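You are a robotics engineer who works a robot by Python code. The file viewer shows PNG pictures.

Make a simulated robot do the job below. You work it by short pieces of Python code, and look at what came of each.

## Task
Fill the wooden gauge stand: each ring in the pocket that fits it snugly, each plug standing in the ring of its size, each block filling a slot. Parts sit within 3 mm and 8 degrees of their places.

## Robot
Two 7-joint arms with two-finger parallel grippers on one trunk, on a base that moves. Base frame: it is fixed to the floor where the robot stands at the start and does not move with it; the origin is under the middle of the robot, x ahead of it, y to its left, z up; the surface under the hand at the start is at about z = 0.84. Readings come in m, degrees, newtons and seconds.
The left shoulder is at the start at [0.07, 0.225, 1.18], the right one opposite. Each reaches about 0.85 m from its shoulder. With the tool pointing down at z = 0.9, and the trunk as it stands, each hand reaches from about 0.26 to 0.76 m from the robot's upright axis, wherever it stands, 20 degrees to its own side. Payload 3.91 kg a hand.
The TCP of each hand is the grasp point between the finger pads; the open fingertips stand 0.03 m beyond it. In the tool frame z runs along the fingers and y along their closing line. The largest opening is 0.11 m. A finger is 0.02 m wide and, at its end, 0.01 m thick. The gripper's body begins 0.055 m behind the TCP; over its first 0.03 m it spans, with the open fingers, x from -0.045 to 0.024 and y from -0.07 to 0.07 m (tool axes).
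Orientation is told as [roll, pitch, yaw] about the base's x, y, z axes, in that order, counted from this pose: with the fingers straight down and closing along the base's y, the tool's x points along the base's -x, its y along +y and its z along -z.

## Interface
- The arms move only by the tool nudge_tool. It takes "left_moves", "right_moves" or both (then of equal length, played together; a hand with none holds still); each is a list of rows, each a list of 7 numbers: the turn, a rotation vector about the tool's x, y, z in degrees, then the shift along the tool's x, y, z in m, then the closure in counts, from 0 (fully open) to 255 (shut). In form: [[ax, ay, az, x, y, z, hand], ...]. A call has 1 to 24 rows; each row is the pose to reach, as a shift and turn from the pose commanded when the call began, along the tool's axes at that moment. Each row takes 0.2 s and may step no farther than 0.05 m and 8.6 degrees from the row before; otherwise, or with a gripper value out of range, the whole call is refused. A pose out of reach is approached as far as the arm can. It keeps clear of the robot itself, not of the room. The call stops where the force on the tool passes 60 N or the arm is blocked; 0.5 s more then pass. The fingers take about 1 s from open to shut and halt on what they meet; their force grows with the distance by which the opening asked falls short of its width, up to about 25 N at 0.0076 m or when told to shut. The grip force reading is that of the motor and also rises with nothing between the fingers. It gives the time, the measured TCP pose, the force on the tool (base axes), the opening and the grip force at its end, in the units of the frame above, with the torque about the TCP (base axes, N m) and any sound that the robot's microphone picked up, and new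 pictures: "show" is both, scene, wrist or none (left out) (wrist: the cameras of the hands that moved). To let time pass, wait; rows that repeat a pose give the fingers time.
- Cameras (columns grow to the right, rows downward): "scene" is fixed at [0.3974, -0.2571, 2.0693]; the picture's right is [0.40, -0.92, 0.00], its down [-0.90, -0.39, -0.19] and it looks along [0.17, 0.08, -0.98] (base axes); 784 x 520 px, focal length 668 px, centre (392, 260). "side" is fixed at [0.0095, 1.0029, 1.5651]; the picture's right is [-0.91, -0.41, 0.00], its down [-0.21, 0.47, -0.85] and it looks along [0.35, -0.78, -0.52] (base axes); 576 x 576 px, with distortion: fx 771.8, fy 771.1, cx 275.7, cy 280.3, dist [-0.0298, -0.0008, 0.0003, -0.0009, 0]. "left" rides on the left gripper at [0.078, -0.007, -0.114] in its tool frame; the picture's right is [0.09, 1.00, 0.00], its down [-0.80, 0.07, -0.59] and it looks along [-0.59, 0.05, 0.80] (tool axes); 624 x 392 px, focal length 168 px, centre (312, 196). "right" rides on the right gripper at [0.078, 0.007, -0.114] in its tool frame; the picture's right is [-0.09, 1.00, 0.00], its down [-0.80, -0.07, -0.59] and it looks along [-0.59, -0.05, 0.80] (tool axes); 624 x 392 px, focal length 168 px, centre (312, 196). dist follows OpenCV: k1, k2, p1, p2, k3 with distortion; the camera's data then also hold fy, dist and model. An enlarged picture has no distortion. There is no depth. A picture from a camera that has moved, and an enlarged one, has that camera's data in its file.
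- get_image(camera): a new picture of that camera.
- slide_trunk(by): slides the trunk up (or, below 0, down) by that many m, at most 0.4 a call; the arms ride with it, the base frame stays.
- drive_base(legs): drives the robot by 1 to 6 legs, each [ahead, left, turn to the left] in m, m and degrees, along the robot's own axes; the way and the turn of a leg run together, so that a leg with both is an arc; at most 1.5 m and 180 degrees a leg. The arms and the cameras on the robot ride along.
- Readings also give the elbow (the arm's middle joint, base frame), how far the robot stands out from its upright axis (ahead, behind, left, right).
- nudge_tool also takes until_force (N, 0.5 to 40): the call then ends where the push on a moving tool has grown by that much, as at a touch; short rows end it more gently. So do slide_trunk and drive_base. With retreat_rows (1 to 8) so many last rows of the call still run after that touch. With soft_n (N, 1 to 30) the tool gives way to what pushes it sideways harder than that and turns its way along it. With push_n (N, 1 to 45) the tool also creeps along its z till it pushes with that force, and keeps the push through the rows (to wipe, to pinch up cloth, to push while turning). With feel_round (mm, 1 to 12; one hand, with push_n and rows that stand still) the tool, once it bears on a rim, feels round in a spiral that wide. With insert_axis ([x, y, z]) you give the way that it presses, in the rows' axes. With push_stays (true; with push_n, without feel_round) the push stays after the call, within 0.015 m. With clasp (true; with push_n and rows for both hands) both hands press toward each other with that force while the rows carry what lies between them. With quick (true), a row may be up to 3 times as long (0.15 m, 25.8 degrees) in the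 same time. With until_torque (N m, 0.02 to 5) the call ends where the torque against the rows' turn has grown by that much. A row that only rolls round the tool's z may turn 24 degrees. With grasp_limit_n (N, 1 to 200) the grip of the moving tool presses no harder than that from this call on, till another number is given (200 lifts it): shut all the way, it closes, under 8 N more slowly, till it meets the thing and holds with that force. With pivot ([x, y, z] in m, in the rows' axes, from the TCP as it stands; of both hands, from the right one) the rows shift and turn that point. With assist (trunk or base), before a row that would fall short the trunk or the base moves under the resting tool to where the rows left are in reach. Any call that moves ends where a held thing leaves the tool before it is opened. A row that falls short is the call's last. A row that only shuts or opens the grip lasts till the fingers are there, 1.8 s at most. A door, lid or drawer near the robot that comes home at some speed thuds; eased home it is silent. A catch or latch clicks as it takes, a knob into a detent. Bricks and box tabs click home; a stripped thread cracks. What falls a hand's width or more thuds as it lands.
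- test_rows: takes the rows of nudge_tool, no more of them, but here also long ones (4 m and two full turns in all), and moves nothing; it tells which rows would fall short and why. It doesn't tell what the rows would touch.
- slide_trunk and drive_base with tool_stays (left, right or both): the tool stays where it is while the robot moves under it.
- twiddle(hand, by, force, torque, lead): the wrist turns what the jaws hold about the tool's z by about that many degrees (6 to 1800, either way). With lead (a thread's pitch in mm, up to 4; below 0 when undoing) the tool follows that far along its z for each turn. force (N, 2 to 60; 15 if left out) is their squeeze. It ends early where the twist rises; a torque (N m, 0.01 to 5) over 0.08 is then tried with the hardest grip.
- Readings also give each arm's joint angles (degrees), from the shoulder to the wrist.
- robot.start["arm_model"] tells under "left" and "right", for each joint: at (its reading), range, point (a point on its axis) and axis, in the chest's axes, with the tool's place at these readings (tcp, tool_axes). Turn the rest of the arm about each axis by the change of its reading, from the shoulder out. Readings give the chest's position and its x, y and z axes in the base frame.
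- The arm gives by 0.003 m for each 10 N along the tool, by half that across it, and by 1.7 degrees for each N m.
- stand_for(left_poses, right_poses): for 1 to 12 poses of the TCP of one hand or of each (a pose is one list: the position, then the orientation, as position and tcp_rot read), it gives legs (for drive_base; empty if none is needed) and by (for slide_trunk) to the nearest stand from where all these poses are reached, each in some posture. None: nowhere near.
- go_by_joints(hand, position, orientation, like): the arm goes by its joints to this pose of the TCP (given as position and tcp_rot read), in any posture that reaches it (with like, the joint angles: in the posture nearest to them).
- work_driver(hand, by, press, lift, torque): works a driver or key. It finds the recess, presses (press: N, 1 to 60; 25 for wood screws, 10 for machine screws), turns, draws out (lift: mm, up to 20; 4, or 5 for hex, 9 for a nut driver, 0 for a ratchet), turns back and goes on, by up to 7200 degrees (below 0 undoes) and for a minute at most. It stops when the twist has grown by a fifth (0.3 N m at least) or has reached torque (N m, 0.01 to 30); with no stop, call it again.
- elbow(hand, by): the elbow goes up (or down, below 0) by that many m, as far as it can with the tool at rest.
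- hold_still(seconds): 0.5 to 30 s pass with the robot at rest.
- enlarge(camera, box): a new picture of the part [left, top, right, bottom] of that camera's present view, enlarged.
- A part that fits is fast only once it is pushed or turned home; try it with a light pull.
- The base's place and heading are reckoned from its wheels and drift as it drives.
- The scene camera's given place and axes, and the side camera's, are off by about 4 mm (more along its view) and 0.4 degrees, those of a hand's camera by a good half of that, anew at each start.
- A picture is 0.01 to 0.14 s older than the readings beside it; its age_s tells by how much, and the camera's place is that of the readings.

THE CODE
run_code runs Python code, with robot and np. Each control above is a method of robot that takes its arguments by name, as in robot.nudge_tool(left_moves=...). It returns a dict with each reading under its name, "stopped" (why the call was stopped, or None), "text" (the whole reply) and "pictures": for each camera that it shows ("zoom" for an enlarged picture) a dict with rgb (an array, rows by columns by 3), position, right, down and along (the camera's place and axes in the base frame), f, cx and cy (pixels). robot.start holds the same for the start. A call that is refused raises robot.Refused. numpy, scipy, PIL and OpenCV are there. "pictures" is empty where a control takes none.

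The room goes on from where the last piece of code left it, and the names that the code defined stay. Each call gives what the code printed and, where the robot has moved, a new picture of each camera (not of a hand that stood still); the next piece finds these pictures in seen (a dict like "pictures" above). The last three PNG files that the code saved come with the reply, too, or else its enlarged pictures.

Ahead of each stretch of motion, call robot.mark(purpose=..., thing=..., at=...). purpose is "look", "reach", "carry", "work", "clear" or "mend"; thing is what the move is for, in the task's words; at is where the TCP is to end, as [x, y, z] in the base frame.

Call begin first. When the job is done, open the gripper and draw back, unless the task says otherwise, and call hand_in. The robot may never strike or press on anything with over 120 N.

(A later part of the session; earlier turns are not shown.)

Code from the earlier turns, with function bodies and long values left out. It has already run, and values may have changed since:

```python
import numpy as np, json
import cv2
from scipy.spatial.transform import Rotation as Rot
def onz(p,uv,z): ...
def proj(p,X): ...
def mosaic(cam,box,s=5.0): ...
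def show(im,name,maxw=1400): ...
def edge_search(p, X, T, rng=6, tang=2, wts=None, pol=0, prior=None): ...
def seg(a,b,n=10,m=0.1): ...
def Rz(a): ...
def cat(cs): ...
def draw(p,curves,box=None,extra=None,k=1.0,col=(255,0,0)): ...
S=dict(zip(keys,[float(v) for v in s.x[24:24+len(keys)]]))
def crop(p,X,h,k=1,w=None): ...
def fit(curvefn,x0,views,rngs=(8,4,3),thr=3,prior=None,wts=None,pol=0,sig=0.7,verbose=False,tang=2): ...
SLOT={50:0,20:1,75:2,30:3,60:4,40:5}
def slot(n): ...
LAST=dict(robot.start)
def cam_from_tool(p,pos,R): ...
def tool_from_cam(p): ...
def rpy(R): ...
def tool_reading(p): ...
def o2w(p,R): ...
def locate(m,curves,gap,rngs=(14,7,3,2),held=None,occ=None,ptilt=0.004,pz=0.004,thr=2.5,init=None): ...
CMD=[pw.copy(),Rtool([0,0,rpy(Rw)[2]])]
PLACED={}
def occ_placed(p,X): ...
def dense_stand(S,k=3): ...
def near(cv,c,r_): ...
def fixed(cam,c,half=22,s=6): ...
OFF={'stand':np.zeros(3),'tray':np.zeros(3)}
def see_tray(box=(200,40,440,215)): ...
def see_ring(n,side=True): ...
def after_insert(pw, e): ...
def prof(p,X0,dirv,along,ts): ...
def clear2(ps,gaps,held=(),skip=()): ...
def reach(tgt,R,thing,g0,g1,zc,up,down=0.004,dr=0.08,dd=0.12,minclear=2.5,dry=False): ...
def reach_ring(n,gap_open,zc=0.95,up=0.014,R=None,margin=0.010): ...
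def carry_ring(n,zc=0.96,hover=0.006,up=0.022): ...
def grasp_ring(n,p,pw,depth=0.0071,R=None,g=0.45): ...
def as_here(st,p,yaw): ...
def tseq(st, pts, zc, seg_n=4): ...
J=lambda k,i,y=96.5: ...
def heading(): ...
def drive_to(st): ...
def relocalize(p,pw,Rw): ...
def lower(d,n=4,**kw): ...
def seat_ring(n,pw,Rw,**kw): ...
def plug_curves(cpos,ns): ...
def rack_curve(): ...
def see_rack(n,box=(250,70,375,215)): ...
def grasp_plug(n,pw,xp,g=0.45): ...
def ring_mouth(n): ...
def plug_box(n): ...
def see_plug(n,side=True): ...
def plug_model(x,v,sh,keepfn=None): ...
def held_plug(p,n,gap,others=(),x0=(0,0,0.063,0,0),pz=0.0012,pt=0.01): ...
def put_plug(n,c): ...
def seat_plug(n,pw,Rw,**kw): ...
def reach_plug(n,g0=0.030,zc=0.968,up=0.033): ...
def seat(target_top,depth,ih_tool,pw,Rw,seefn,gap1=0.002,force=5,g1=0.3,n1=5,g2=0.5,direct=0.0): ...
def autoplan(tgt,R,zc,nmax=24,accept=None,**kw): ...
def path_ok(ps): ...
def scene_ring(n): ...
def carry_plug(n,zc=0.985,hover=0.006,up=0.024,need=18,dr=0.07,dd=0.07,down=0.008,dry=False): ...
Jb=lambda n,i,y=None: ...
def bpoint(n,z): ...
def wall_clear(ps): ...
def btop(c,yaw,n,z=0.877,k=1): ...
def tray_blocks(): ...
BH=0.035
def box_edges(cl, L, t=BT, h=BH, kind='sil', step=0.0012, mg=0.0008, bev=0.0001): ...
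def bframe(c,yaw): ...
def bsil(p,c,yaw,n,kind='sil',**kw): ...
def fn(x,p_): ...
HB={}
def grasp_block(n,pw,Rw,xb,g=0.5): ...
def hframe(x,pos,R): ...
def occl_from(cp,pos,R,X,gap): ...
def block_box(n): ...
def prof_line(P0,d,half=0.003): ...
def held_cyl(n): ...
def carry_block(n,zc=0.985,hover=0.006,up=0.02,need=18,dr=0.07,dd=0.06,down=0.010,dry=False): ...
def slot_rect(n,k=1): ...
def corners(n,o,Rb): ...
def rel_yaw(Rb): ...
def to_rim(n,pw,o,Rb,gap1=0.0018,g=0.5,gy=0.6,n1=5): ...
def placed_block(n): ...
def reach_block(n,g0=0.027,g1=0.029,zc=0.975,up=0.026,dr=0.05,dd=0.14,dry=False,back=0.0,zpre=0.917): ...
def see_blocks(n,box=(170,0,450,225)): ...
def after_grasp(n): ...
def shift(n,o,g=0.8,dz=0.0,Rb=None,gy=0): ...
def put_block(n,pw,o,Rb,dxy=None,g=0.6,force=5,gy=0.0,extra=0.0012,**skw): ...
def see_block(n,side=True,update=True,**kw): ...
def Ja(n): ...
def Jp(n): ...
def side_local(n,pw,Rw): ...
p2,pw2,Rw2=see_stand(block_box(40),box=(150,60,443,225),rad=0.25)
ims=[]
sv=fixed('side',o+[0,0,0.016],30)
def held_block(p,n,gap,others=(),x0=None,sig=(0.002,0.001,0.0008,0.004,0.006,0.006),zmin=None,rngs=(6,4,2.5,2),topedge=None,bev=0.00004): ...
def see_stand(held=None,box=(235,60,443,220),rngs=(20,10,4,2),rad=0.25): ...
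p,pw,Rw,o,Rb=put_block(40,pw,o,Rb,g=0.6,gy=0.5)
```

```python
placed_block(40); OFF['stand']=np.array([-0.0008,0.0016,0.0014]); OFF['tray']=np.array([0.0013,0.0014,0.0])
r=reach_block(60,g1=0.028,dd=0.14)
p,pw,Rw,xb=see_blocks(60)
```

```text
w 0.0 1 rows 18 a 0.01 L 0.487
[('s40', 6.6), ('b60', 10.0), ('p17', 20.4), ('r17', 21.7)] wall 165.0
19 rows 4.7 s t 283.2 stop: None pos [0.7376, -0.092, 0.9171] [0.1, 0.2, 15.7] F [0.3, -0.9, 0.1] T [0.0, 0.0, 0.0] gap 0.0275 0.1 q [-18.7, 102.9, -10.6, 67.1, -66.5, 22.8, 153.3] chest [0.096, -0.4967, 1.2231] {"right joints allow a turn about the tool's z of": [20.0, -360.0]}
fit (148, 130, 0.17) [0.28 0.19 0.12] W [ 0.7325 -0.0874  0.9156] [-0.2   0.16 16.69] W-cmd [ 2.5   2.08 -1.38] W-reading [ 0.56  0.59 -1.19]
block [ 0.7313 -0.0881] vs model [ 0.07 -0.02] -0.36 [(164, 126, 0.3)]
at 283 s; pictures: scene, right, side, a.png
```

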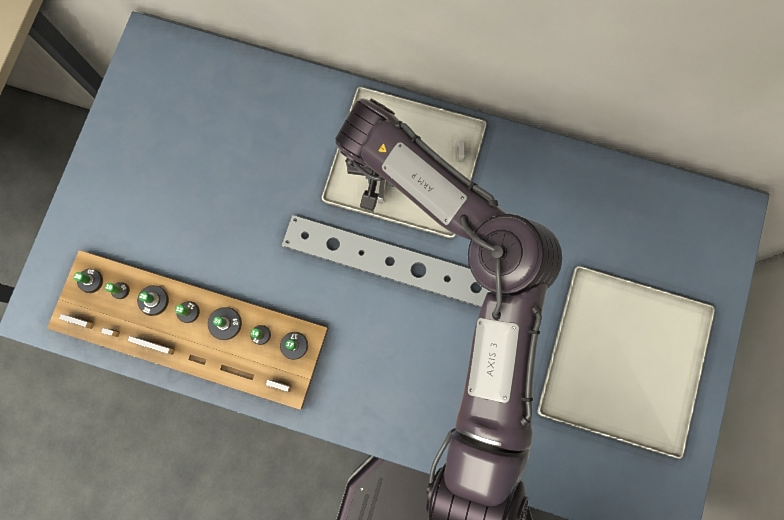

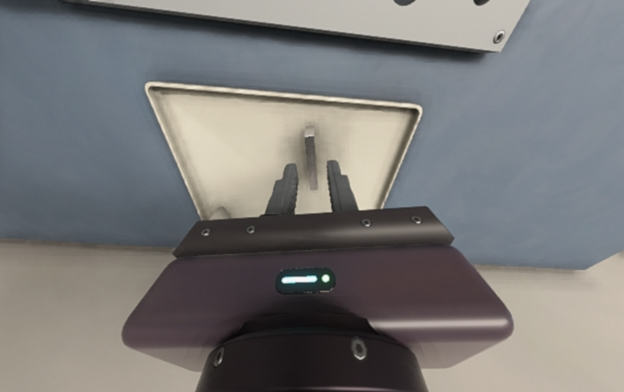

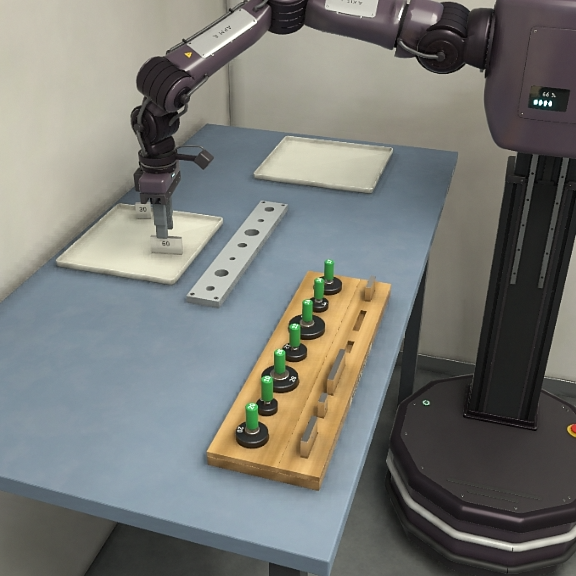

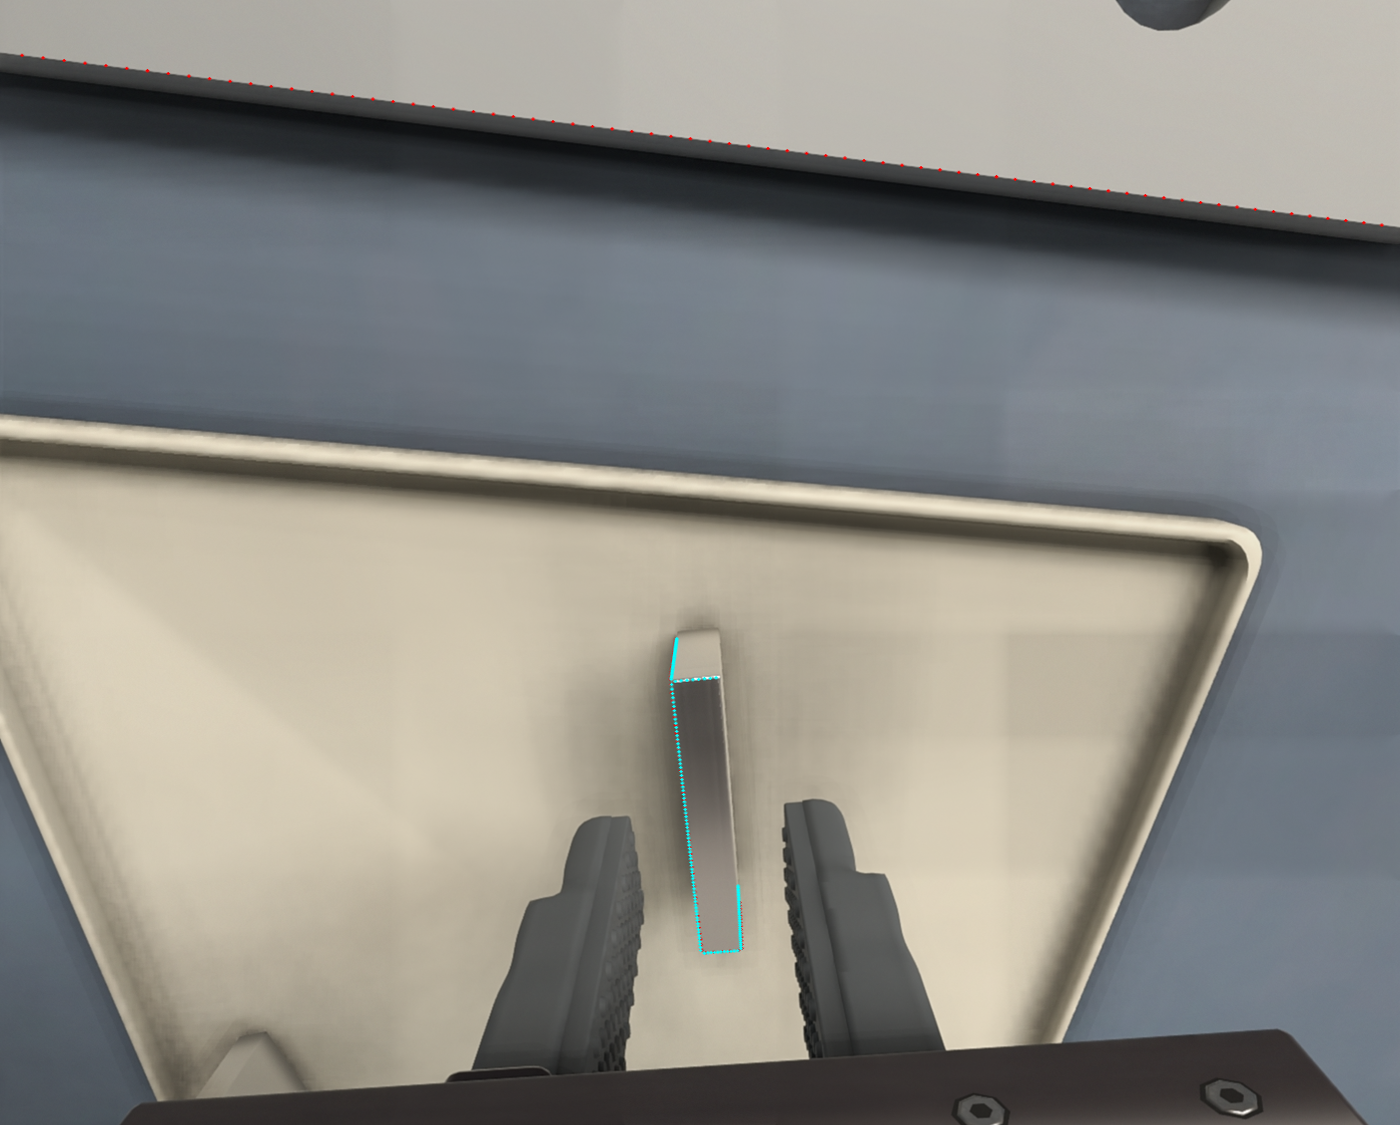

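```python
grasp_block(60,pw,Rw,xb,g=0.5)
def after_grasp2(n):
    m=mosaic('right',(260,90,364,225),6); pw=CMD[0]+OFF['tray']; Rw=CMD[1]; p=cam_from_tool(m,pw,Rw); gap=LAST['right_finger_gap']
    x,inf,o,Rb=held_block(p,n,gap,(),x0=[0,0,0.0458,0,0,0],sig=(0.002,0.0005,0.0003,0.003,0.001,0.003),zmin=0.848,topedge=0.0003,rngs=(14,8,4,2))
    print('in hand',(x[:3]*1000).round(2),np.degrees(x[3:]).round(2),inf); HB[n]=np.r_[x[:3],0,0,0]
    sv=fixed('side',pw-[0,0,0.025],40); q=crop(p,o+[0,0,0.025],240,1.8333,168); Xs,Ts=box_edges((sv['position']-o)@Rb,n/1000,kind='all')
    show(np.hstack([cv2.resize(draw(q,held_block.curves[:1],[0,0,616,880]),(616,880)),cv2.resize(draw(sv,[(Xs@Rb.T+o,0)],[0,0,478,478],k=1.84),(880,880))]),'a',1500)
after_grasp2(60)
DY=0.15
ps=carry_block(60,hover=0.007,dry=True)
for p_,R_ in ps[-9:]: print(p_,rpy(R_)[2].round(1))
```

```text
[('b60', 6.1), ('b30', 121.6), ('r17', 290.3)] 165.2
5 rows 2.7 s t 285.9 stop: None pos [0.7345, -0.0936, 0.8906] [0.1, -0.3, 15.8] F [1.0, 0.5, 0.2] T [0.02, -0.02, -0.03] gap 0.0086 25.2 q [-24.3, 101.1, -7.3, 67.4, -63.2, 21.0, 154.7] chest [0.0962, -0.4967, 1.2231] {"right joints allow a turn about the tool's z of": [20.0, -360.0]}
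in hand [ 0.06  0.22 45.81] [-0.18 -0.   -0.2 ] [(82, 71, 0.22)]
    20 [('p14', 21.6), ('s40', 23.4), ('p17', 24.8)]
w 0.0 1 rows 20 a 0.0075 L 0.538
[('p14', 21.6), ('s40', 23.4), ('p17', 24.8)] 165.7
[ 0.4647 -0.0286  0.985 ] 69.8
[ 0.4294 -0.0205  0.985 ] 77.6
[ 0.3927 -0.012   0.985 ] 84.9
[ 0.3625 -0.005   0.9842] 90.1
[0.3387 0.0005 0.9742] 93.5
[0.3213 0.0046 0.9545] 95.5
[0.3142 0.0062 0.9341] 96.2
[0.3133 0.0064 0.9199] 96.3
[0.3133 0.0064 0.9132] 96.3
at 286 s; pictures: scene, right, side, a.png
```

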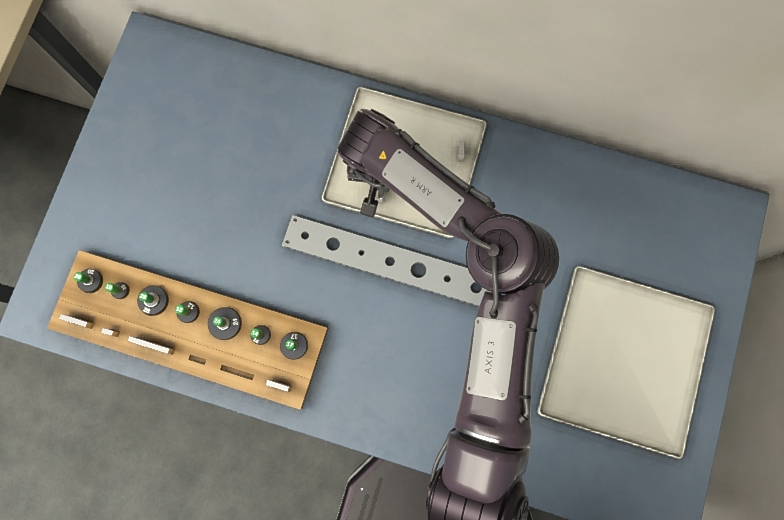

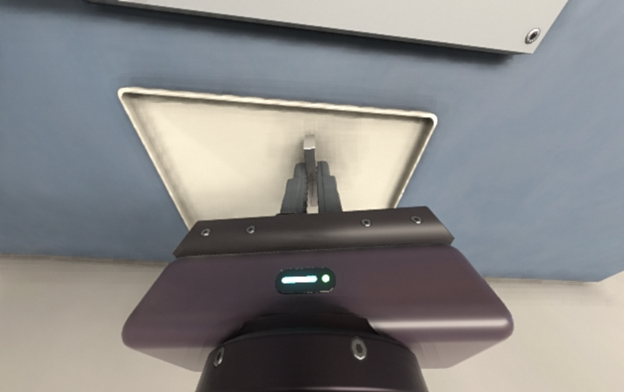

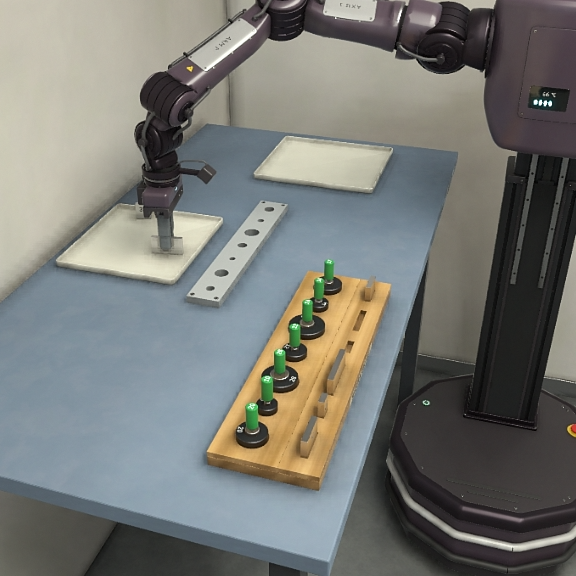

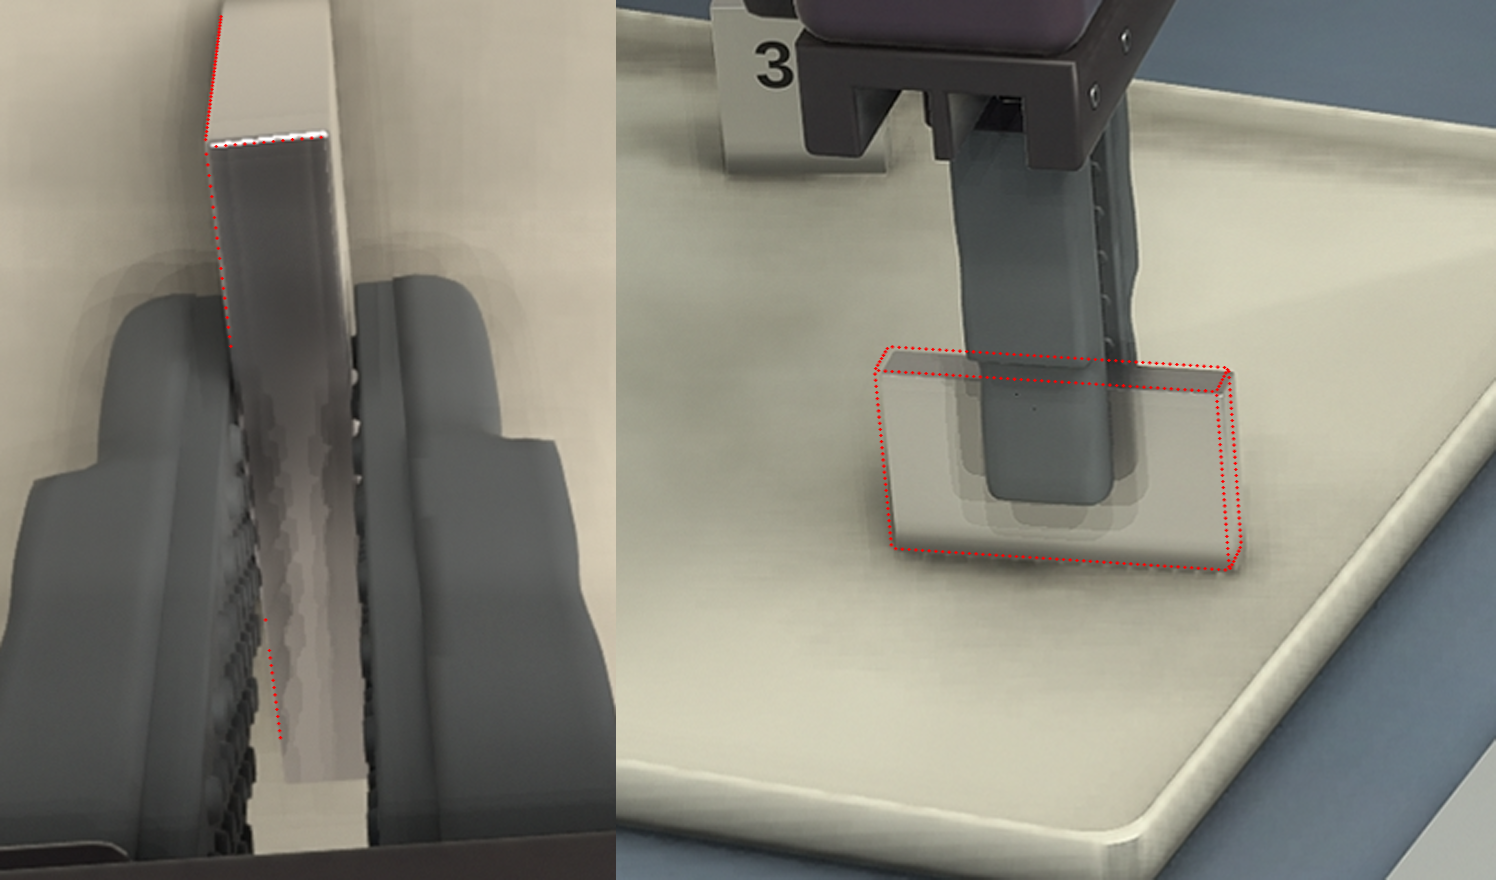

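```python
r=carry_block(60,hover=0.007)
p,pw,Rw,o,Rb=see_block(60); print((corners(60,o,Rb)*1000).round(2))
```

```text
w 0.0 1 rows 20 a 0.0075 L 0.538
[('p14', 21.6), ('s40', 23.4), ('p17', 24.8)] 165.7
20 rows 5.1 s t 291.0 stop: None pos [0.319, 0.0083, 0.9174] [-0.1, -0.5, 95.5] F [0.5, 0.1, -0.9] T [0.01, 0.01, 0.0] gap 0.0086 24.9 q [-54.5, 139.9, 31.1, 104.4, -50.7, 17.1, 147.4] chest [0.0935, -0.4951, 1.2217] {"right joints allow a turn about the tool's z of": [30.0, -320.0]}
fit (118, 118, 0.07) [ 2.29 19.87  0.22] W [0.3127 0.0064 0.9147] [-0.13 -0.46 96.34] W-cmd [-0.57 -0.03  1.52] W-reading [-1.08 -0.04 -0.75]
in hand [-0.12  0.07 46.79] [-0.3   0.28 -0.  ] [(108, 107, 0.24), (145, 141, 0.29)] [0.05 0.02 0.07] [0.04 0.13 0.03]
off across/along/up [ 0.3  -1.08  6.14] roll/pitch/yaw [-0.16  0.18 -0.13]
[[  4.73 -31.09   6.03]
 [ -4.27 -31.07   6.05]
 [  4.87  28.91   6.22]
 [ -4.13  28.93   6.24]]
at 291 s; pictures: scene, right, side, a.png
```

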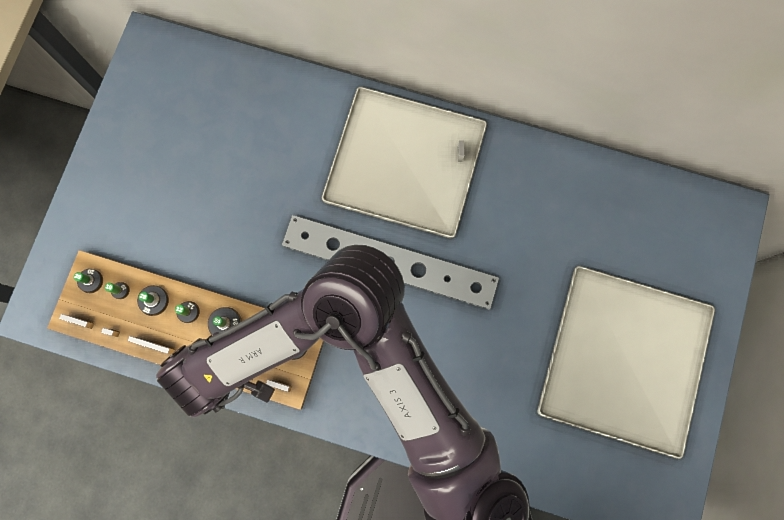

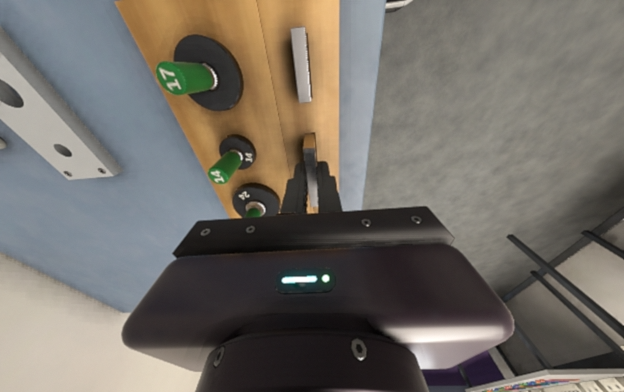

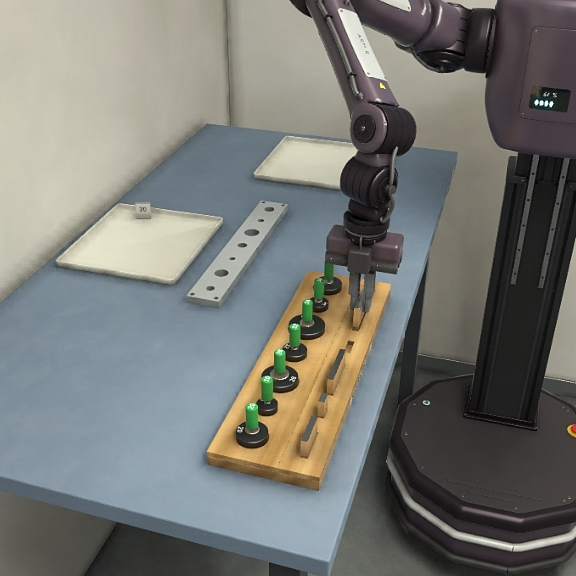

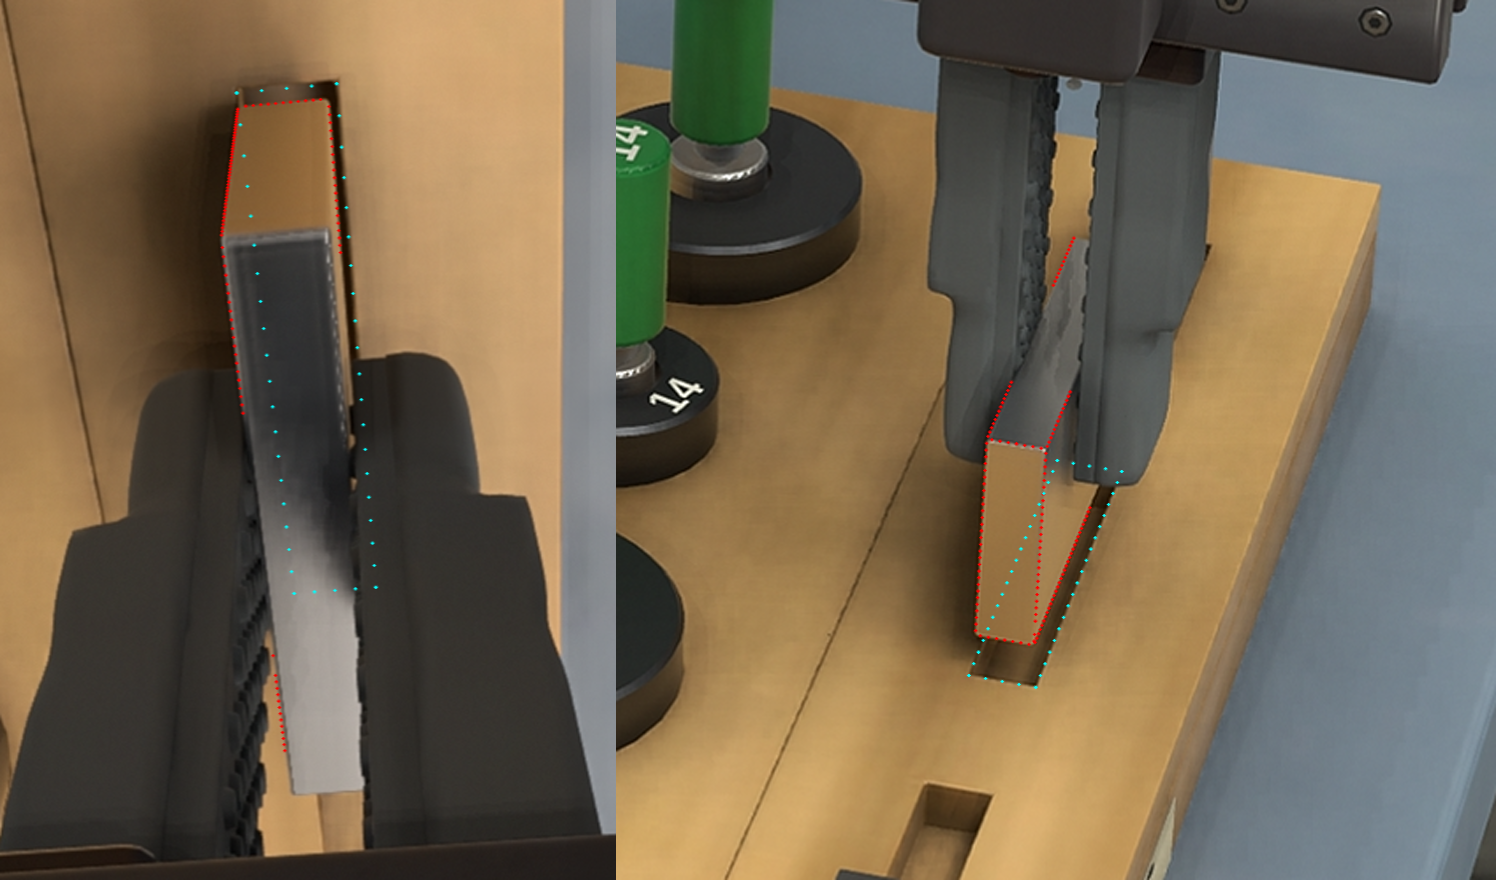

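```python
def slot_end(n):
    i=SLOT[n]; R_=Rz(S['yaw']); c=slot(n)+R_@[0,-S[f'sl{i}']/2,0]; return seg(c+R_@[-0.0042,0,0],c+R_@[0.0042,0,0],16,0.0)
def refine_along(p,n,rng=4):
    X,T=slot_end(n); out=[]
    for it in range(2):
        mm,nn,st=edge_search(p,X,T,rng if it==0 else 2,wts=(0.5,0.5,0)); ok=st>3
        W_=np.array([np.ravel(onz(p,u,S['z'])) for u in mm[ok]]); d=np.median((W_-X[ok])@Rz(S['yaw'])[:,1]); out.append(round(d*1000,2))
        p=dict(p); p['position']=p['position']-d*Rz(S['yaw'])[:,1]
    print('along fix',out,int(ok.sum())); return p
pv,oth=see_block.v; p2=refine_along(pv,60,5); pw,Rw=tool_from_cam(p2); print((pw-CMD[0])*1000)
for kw in [dict(),dict(others=oth)]:
    x,info,o,Rb=held_block(p2,60,0.0086,x0=[0,0.0001,0.0462,0,0,0],**kw)
    print((x[:3]*1000).round(2),np.degrees(x[3:]).round(2),info,((o-slot(60))@Rz(S['yaw'])*1000).round(2),round(rel_yaw(Rb),2))
HB[60]=x
q=crop(p2,o+Rb@[0.03,0,0.010],65,7,60); show(draw(q,held_block.curves[:1],[0,0,840,910],extra=proj(q,slot_rect(60)[0])),'a')
```

```text
along fix [np.float64(-0.51), np.float64(0.04)] 15
[-0.6248  0.4422  1.5172]
[ 0.11  0.41 46.17] [-0.37  0.61 -0.61] [(111, 111, 0.13)] [-0.04 -0.84  6.76] 0.47
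[-0.06  0.11 46.57] [-0.3   0.21 -0.05] [(107, 107, 0.13), (146, 142, 0.26)] [ 0.26 -0.67  6.35] -0.09
at 291 s; pictures: a.png
```

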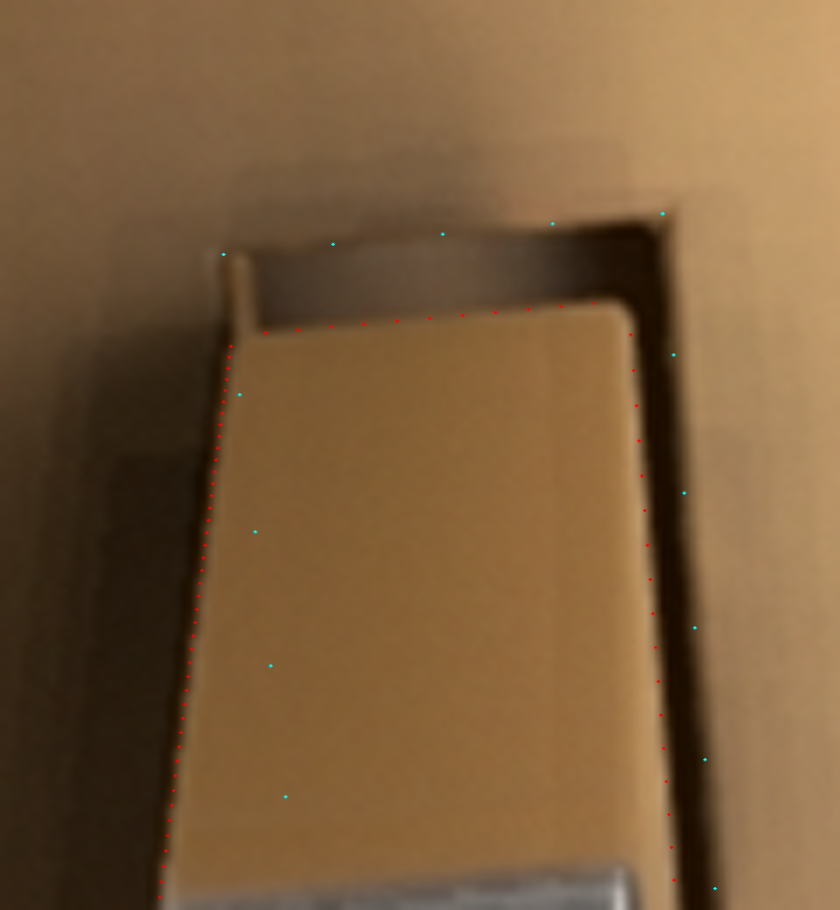

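```python
def fit_placed(n,views,x0=None,sig=(0.002,0.002,0.001,0.01,0.01,0.01),rngs=(8,5,3,2),kind='sil'):
    R0=Rz(S['yaw']-np.pi/2); o0=slot(n)-[0,0,0.008]; LC={}
    for v in views:
        X,T=box_edges((v['position']-o0)@R0,n/1000,bev=0.00004,kind=kind,step=0.0008); Xw=X@R0.T+o0
        keep=PLACED.pop('s%d'%n,None); k=(X[:,2]>0.012)&~occ_placed(v,Xw)
        if keep: PLACED['s%d'%n]=keep
        LC[id(v)]=(X[k],T[k])
    def fr(x): return o0+Rz(S['yaw'])@x[:3],R0@Rot.from_rotvec(x[3:]).as_matrix()
    def fn(x,v): o_,R_=fr(x); X,T=LC[id(v)]; return X@R_.T+o_,T@R_.T
    x,info=fit(fn,np.zeros(6) if x0 is None else x0,views,rngs,thr=3,prior=lambda x:x/np.array(sig))
    fit_placed.cv=[(fn(x,v)[0][ob[0]],fn(x,v)[1][ob[0]]) for v,ob in zip(views,fit.ob)]
    return x,info
x,info=fit_placed(40,[p2],sig=(0.002,0.002,0.0002,0.002,0.002,0.01)); print((x[:3]*1000).round(2),np.degrees(x[3:]).round(2),info); LM=fit_placed.cv[0]
show(draw(p2,[LM],k=1.5),'b')
def see_stand(held=None,box=(235,60,443,220),rngs=(20,10,4,2),rad=0.25):
    m=mosaic('right',(150,box[1],443,225),6); g=cam_from_tool(m,*o2w(*tool_reading(m))); gap=LAST['right_finger_gap']
    cv=near(dense_stand(S),CMD[0],rad); N=len(cv[0])
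    if LM is not None: cv=cat([cv,LM])
    def occ(p,X): h=occ_placed(p,X); h[N:]=False; return h
    p,info=locate(m,cv,gap,rngs,init=g,held=held,occ=occ,ptilt=0.002); see_stand.cv=(cv[0][locate.ok],0)
    pw,Rw=tool_from_cam(p); print('fit',info,(locate.sd[:3]*1000).round(2),'W',pw,rpy(Rw).round(2),'W-cmd',((pw-CMD[0])*1000).round(2),'W-reading',((pw-o2w(*tool_reading(m))[0])*1000).round(2))
    return p,pw,Rw
p,pw,Rw,o,Rb=see_block(60)
assert locate.sd[1]<0.0006 and abs((o-slot(60))[1]+0.0007)<0.0004
r=to_rim(60,pw,o,Rb,gap1=0.0018,g=0.65,gy=0.0,n1=5)
p,pw,Rw,o,Rb=see_block(60); print((corners(60,o,Rb)*1000).round(2))
```

```text
[ 1.19  0.05 -1.83] [ 0.91  0.04 -0.24] [(128, 119, 0.44)]
fit (246, 245, 0.21) [0.05 0.08 0.04] W [0.3127 0.0069 0.9148] [-0.08 -0.43 96.33] W-cmd [-0.57  0.48  1.63] W-reading [-1.08  0.47 -0.64]
in hand [-0.09  0.11 46.66] [-0.3   0.19 -0.06] [(107, 107, 0.12), (146, 140, 0.29)] [0.05 0.02 0.07] [0.04 0.13 0.02]
off across/along/up [ 0.27 -0.63  6.37] roll/pitch/yaw [-0.22  0.24 -0.09]
step [-0.26  0.21 -4.35]
5 rows 1.4 s t 292.4 stop: None pos [0.3185, 0.0095, 0.9138] [-0.1, -0.5, 95.5] F [-0.2, 0.0, -1.9] T [0.01, -0.02, 0.0] gap 0.0086 25.2 q [-55.2, 140.2, 31.1, 103.8, -50.3, 17.0, 147.3] chest [0.0935, -0.4952, 1.2217] {"right joints allow a turn about the tool's z of": [30.0, -320.0]}
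fit (252, 247, 0.18) [0.04 0.08 0.04] W [0.3125 0.0086 0.9115] [-0.08 -0.46 96.34] W-cmd [-0.44  2.03  2.61] W-reading [-0.42  1.23 -0.31]
in hand [-0.03  0.06 46.5 ] [-0.24  0.31  0.01] [(109, 108, 0.28), (145, 138, 0.34)] [0.05 0.02 0.07] [0.04 0.13 0.03]
off across/along/up [0.39 1.09 3.17] roll/pitch/yaw [-0.16  0.14 -0.16]
[[  4.81 -28.92   3.08]
 [ -4.19 -28.89   3.11]
 [  4.97  31.08   3.23]
 [ -4.03  31.11   3.26]]
at 292 s; pictures: scene, right, side, b.png, a.png
```

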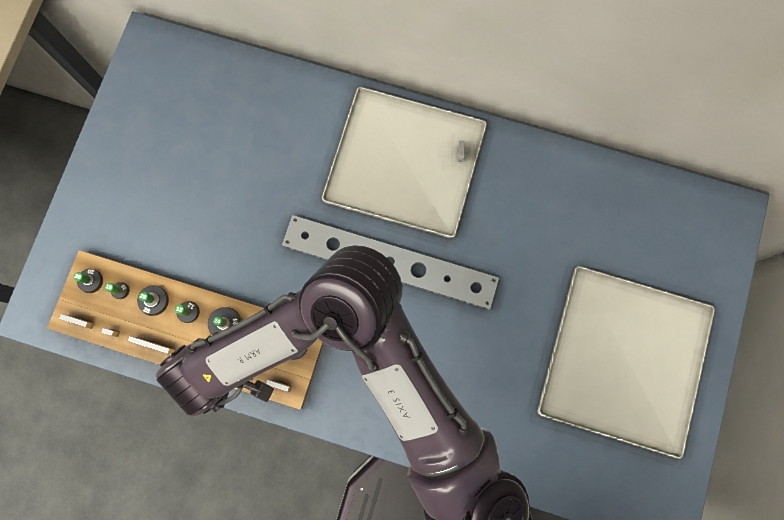

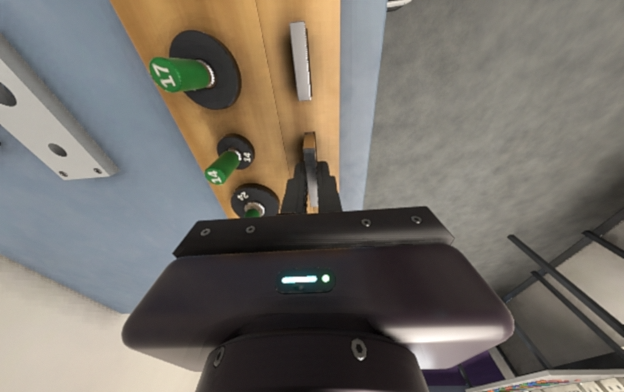

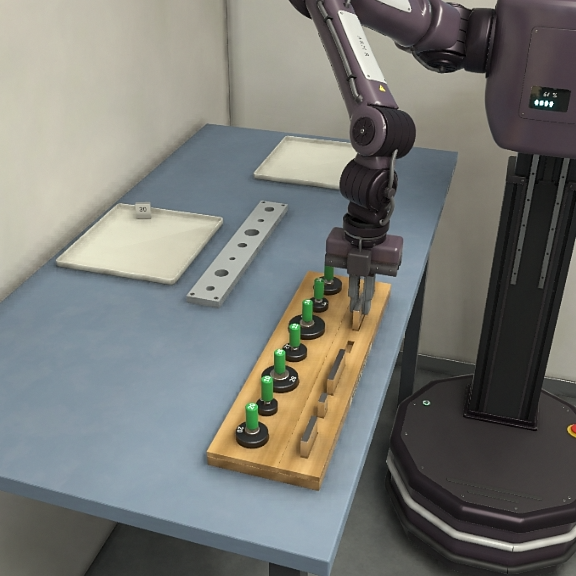

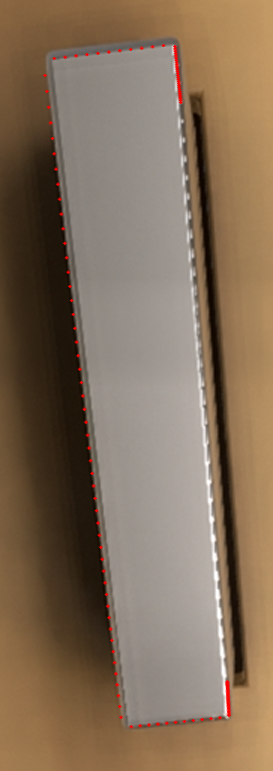

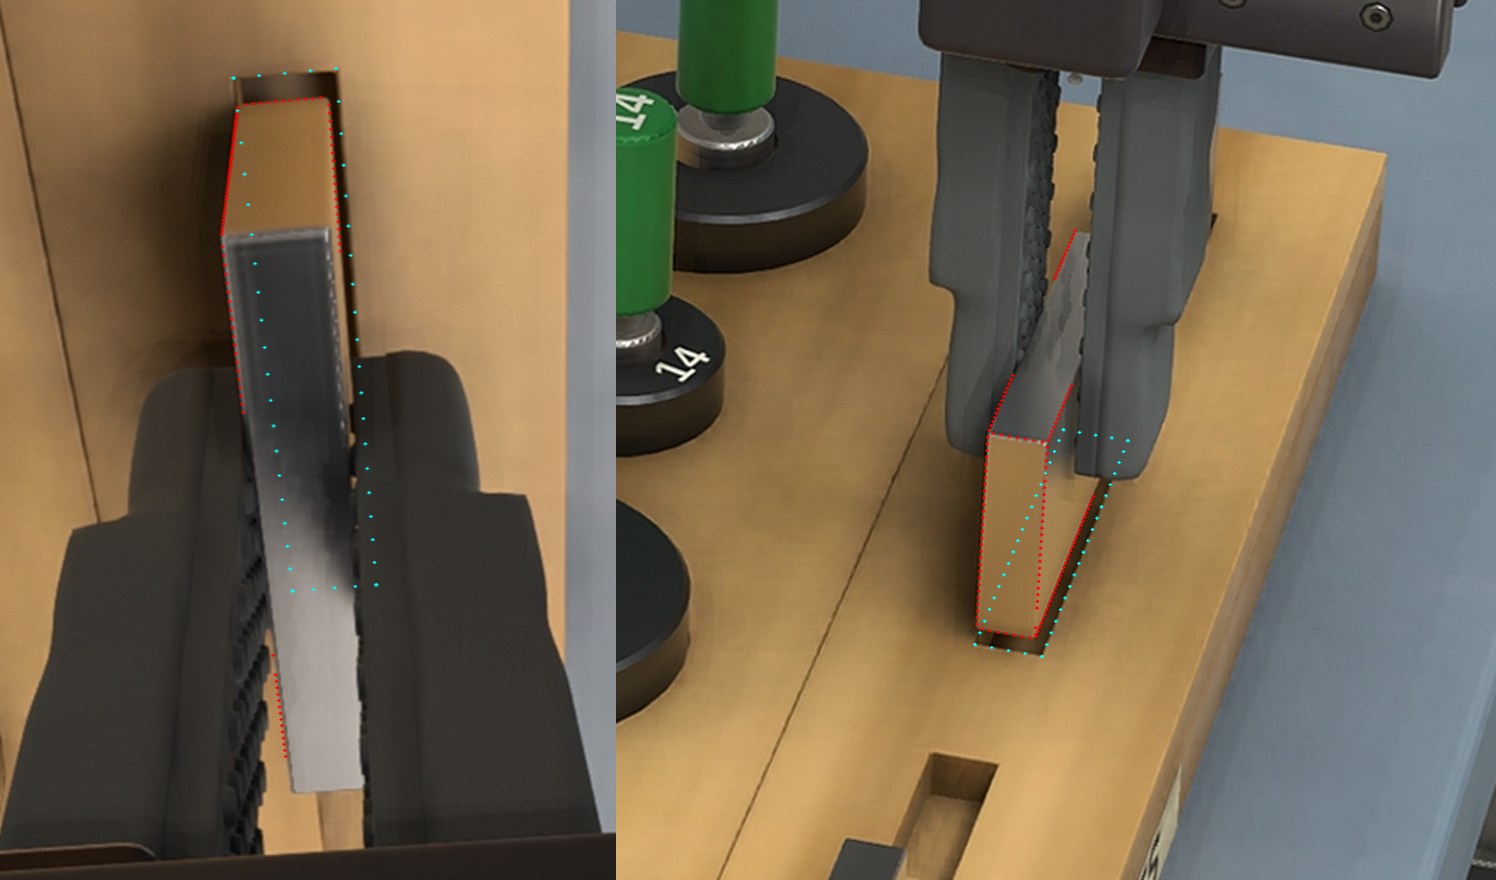

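```python
p,pw,Rw,o,Rb=put_block(60,pw,o,Rb,dxy=(Rz(S['yaw'])@[-0.0002,-0.00075,0])[:2],extra=0.0008)
```

```text
step [ -0.11  -0.77 -11.17]
5 rows 1.6 s t 294.0 stop: stopped in row 5 (right hand): the force on the tool changed by as much as was asked; the commanded pose now lies on the row's line, as far along as the tool got pos [0.3203, 0.0086, 0.902] [0.0, -0.4, 95.6] F [-1.8, -0.5, -0.7] T [-0.05, 0.02, 0.05] gap 0.0086 25.0 q [-56.7, 140.3, 30.9, 103.4, -49.3, 16.1, 147.2] chest [0.0932, -0.4952, 1.2217] {"right joints allow a turn about the tool's z of": [30.0, -320.0], 'stopped in row 5 (right hand)': "the force on the tool changed by as much as was asked; the commanded pose now lies on the row's line, as far along as the tool got"}
fit (233, 228, 0.19) [0.04 0.08 0.04] W [0.3127 0.0076 0.9011] [-0.02 -0.39 96.4 ] W-cmd [-0.14  1.78  4.19] W-reading [ 0.32  0.99 -0.11]
in hand [-0.32  0.06 46.66] [-0.21  0.14 -0.13] [(59, 54, 0.16), (89, 78, 0.24)] [0.15 0.04 0.1 ] [0.08 0.14 0.05]
off across/along/up [ 0.42  0.29 -7.38] roll/pitch/yaw [-0.19  0.25  0.05]
at 294 s; pictures: scene, right, side, a.png
```

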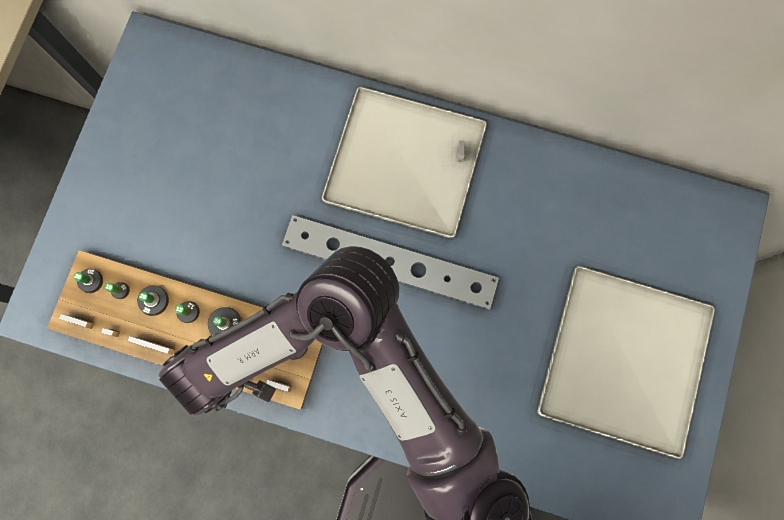

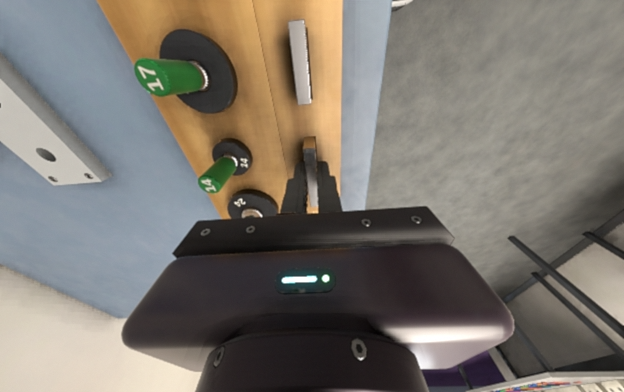

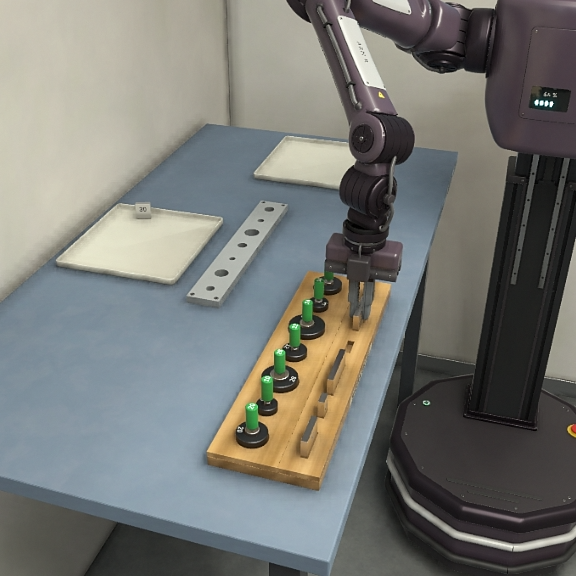

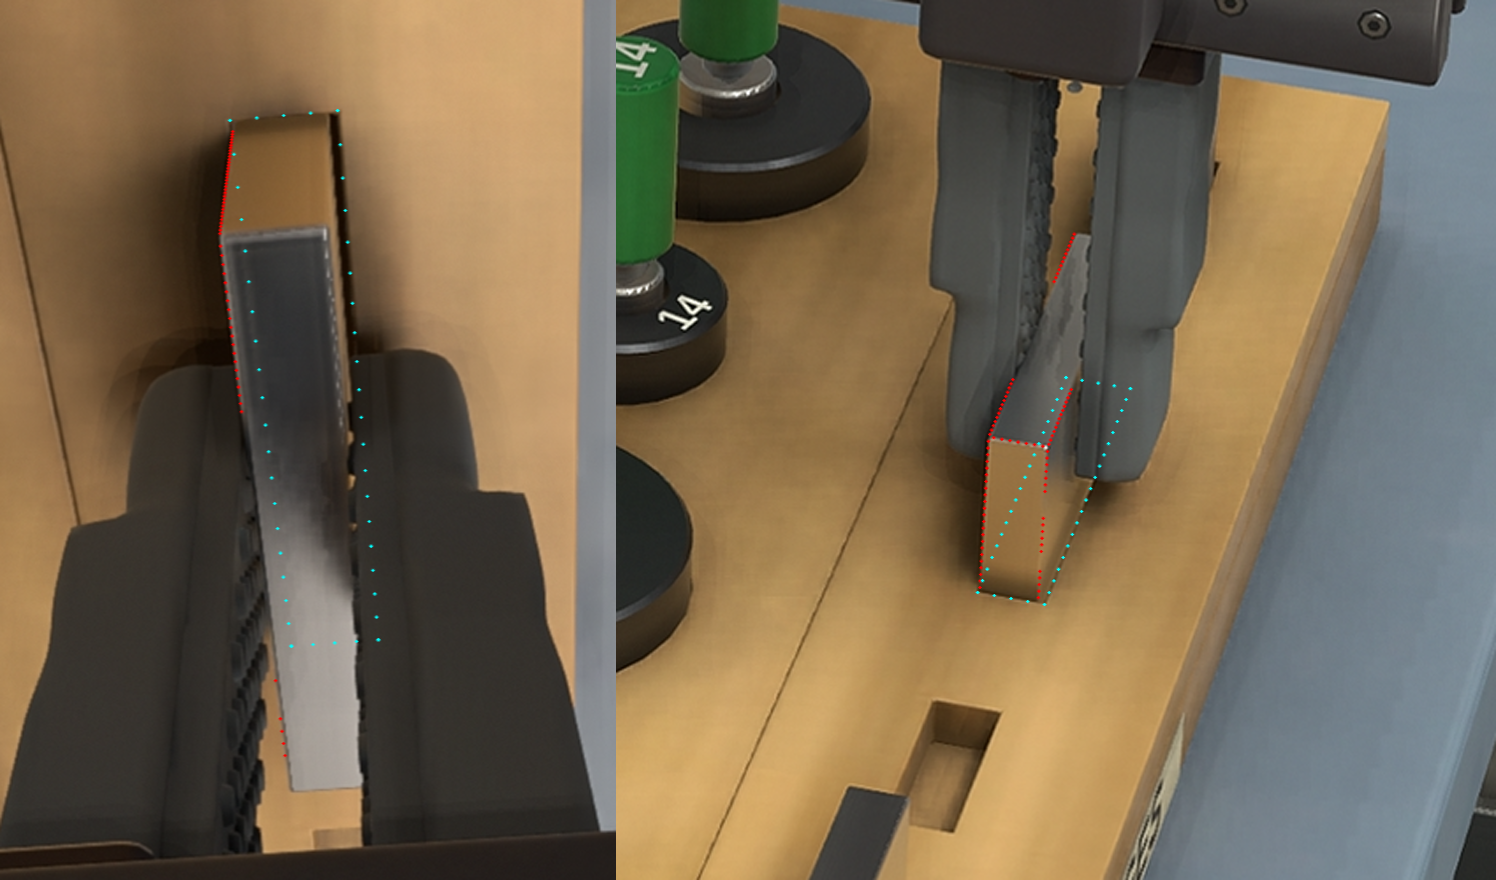

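```python
placed_block(60); LM=None; OFF['stand']=np.array([-0.0004,0.0015,0.0018]); OFF['tray']=np.array([0.0016,0.0014,-0.0003])
r=reach_block(30,g1=0.028,dd=0.14)
p,pw,Rw,xb=see_blocks(30); print(wall_clear([(pw,Rw)]))
```

```text
w 0.0 1 rows 19 a 0.01 L 0.653
[('s60', 6.7), ('b30', 10.3), ('p14', 21.8), ('r14', 27.1)] wall 54.6
20 rows 5.0 s t 299.0 stop: None pos [0.8561, -0.2027, 0.9165] [0.4, 0.2, 24.2] F [0.3, -0.4, 1.0] T [0.0, -0.02, 0.01] gap 0.0275 0.2 q [-10.9, 101.6, -36.1, 47.1, -59.1, 39.8, 127.8] chest [0.0971, -0.4972, 1.2207] {"right joints allow a turn about the tool's z of": [60.0, -360.0]}
fit (59, 59, 0.12) [0.71 0.24 1.06] W [ 0.8512 -0.1954  0.9182] [ 0.41  0.22 25.04] W-cmd [0.41 1.99 0.87] W-reading [-1.3   0.1   2.13]
block [ 0.8523 -0.196 ] vs model [-0.07 -0.03] -0.02 [(121, 121, 0.2)]
53.5
at 299 s; pictures: scene, right, side, a.png
```

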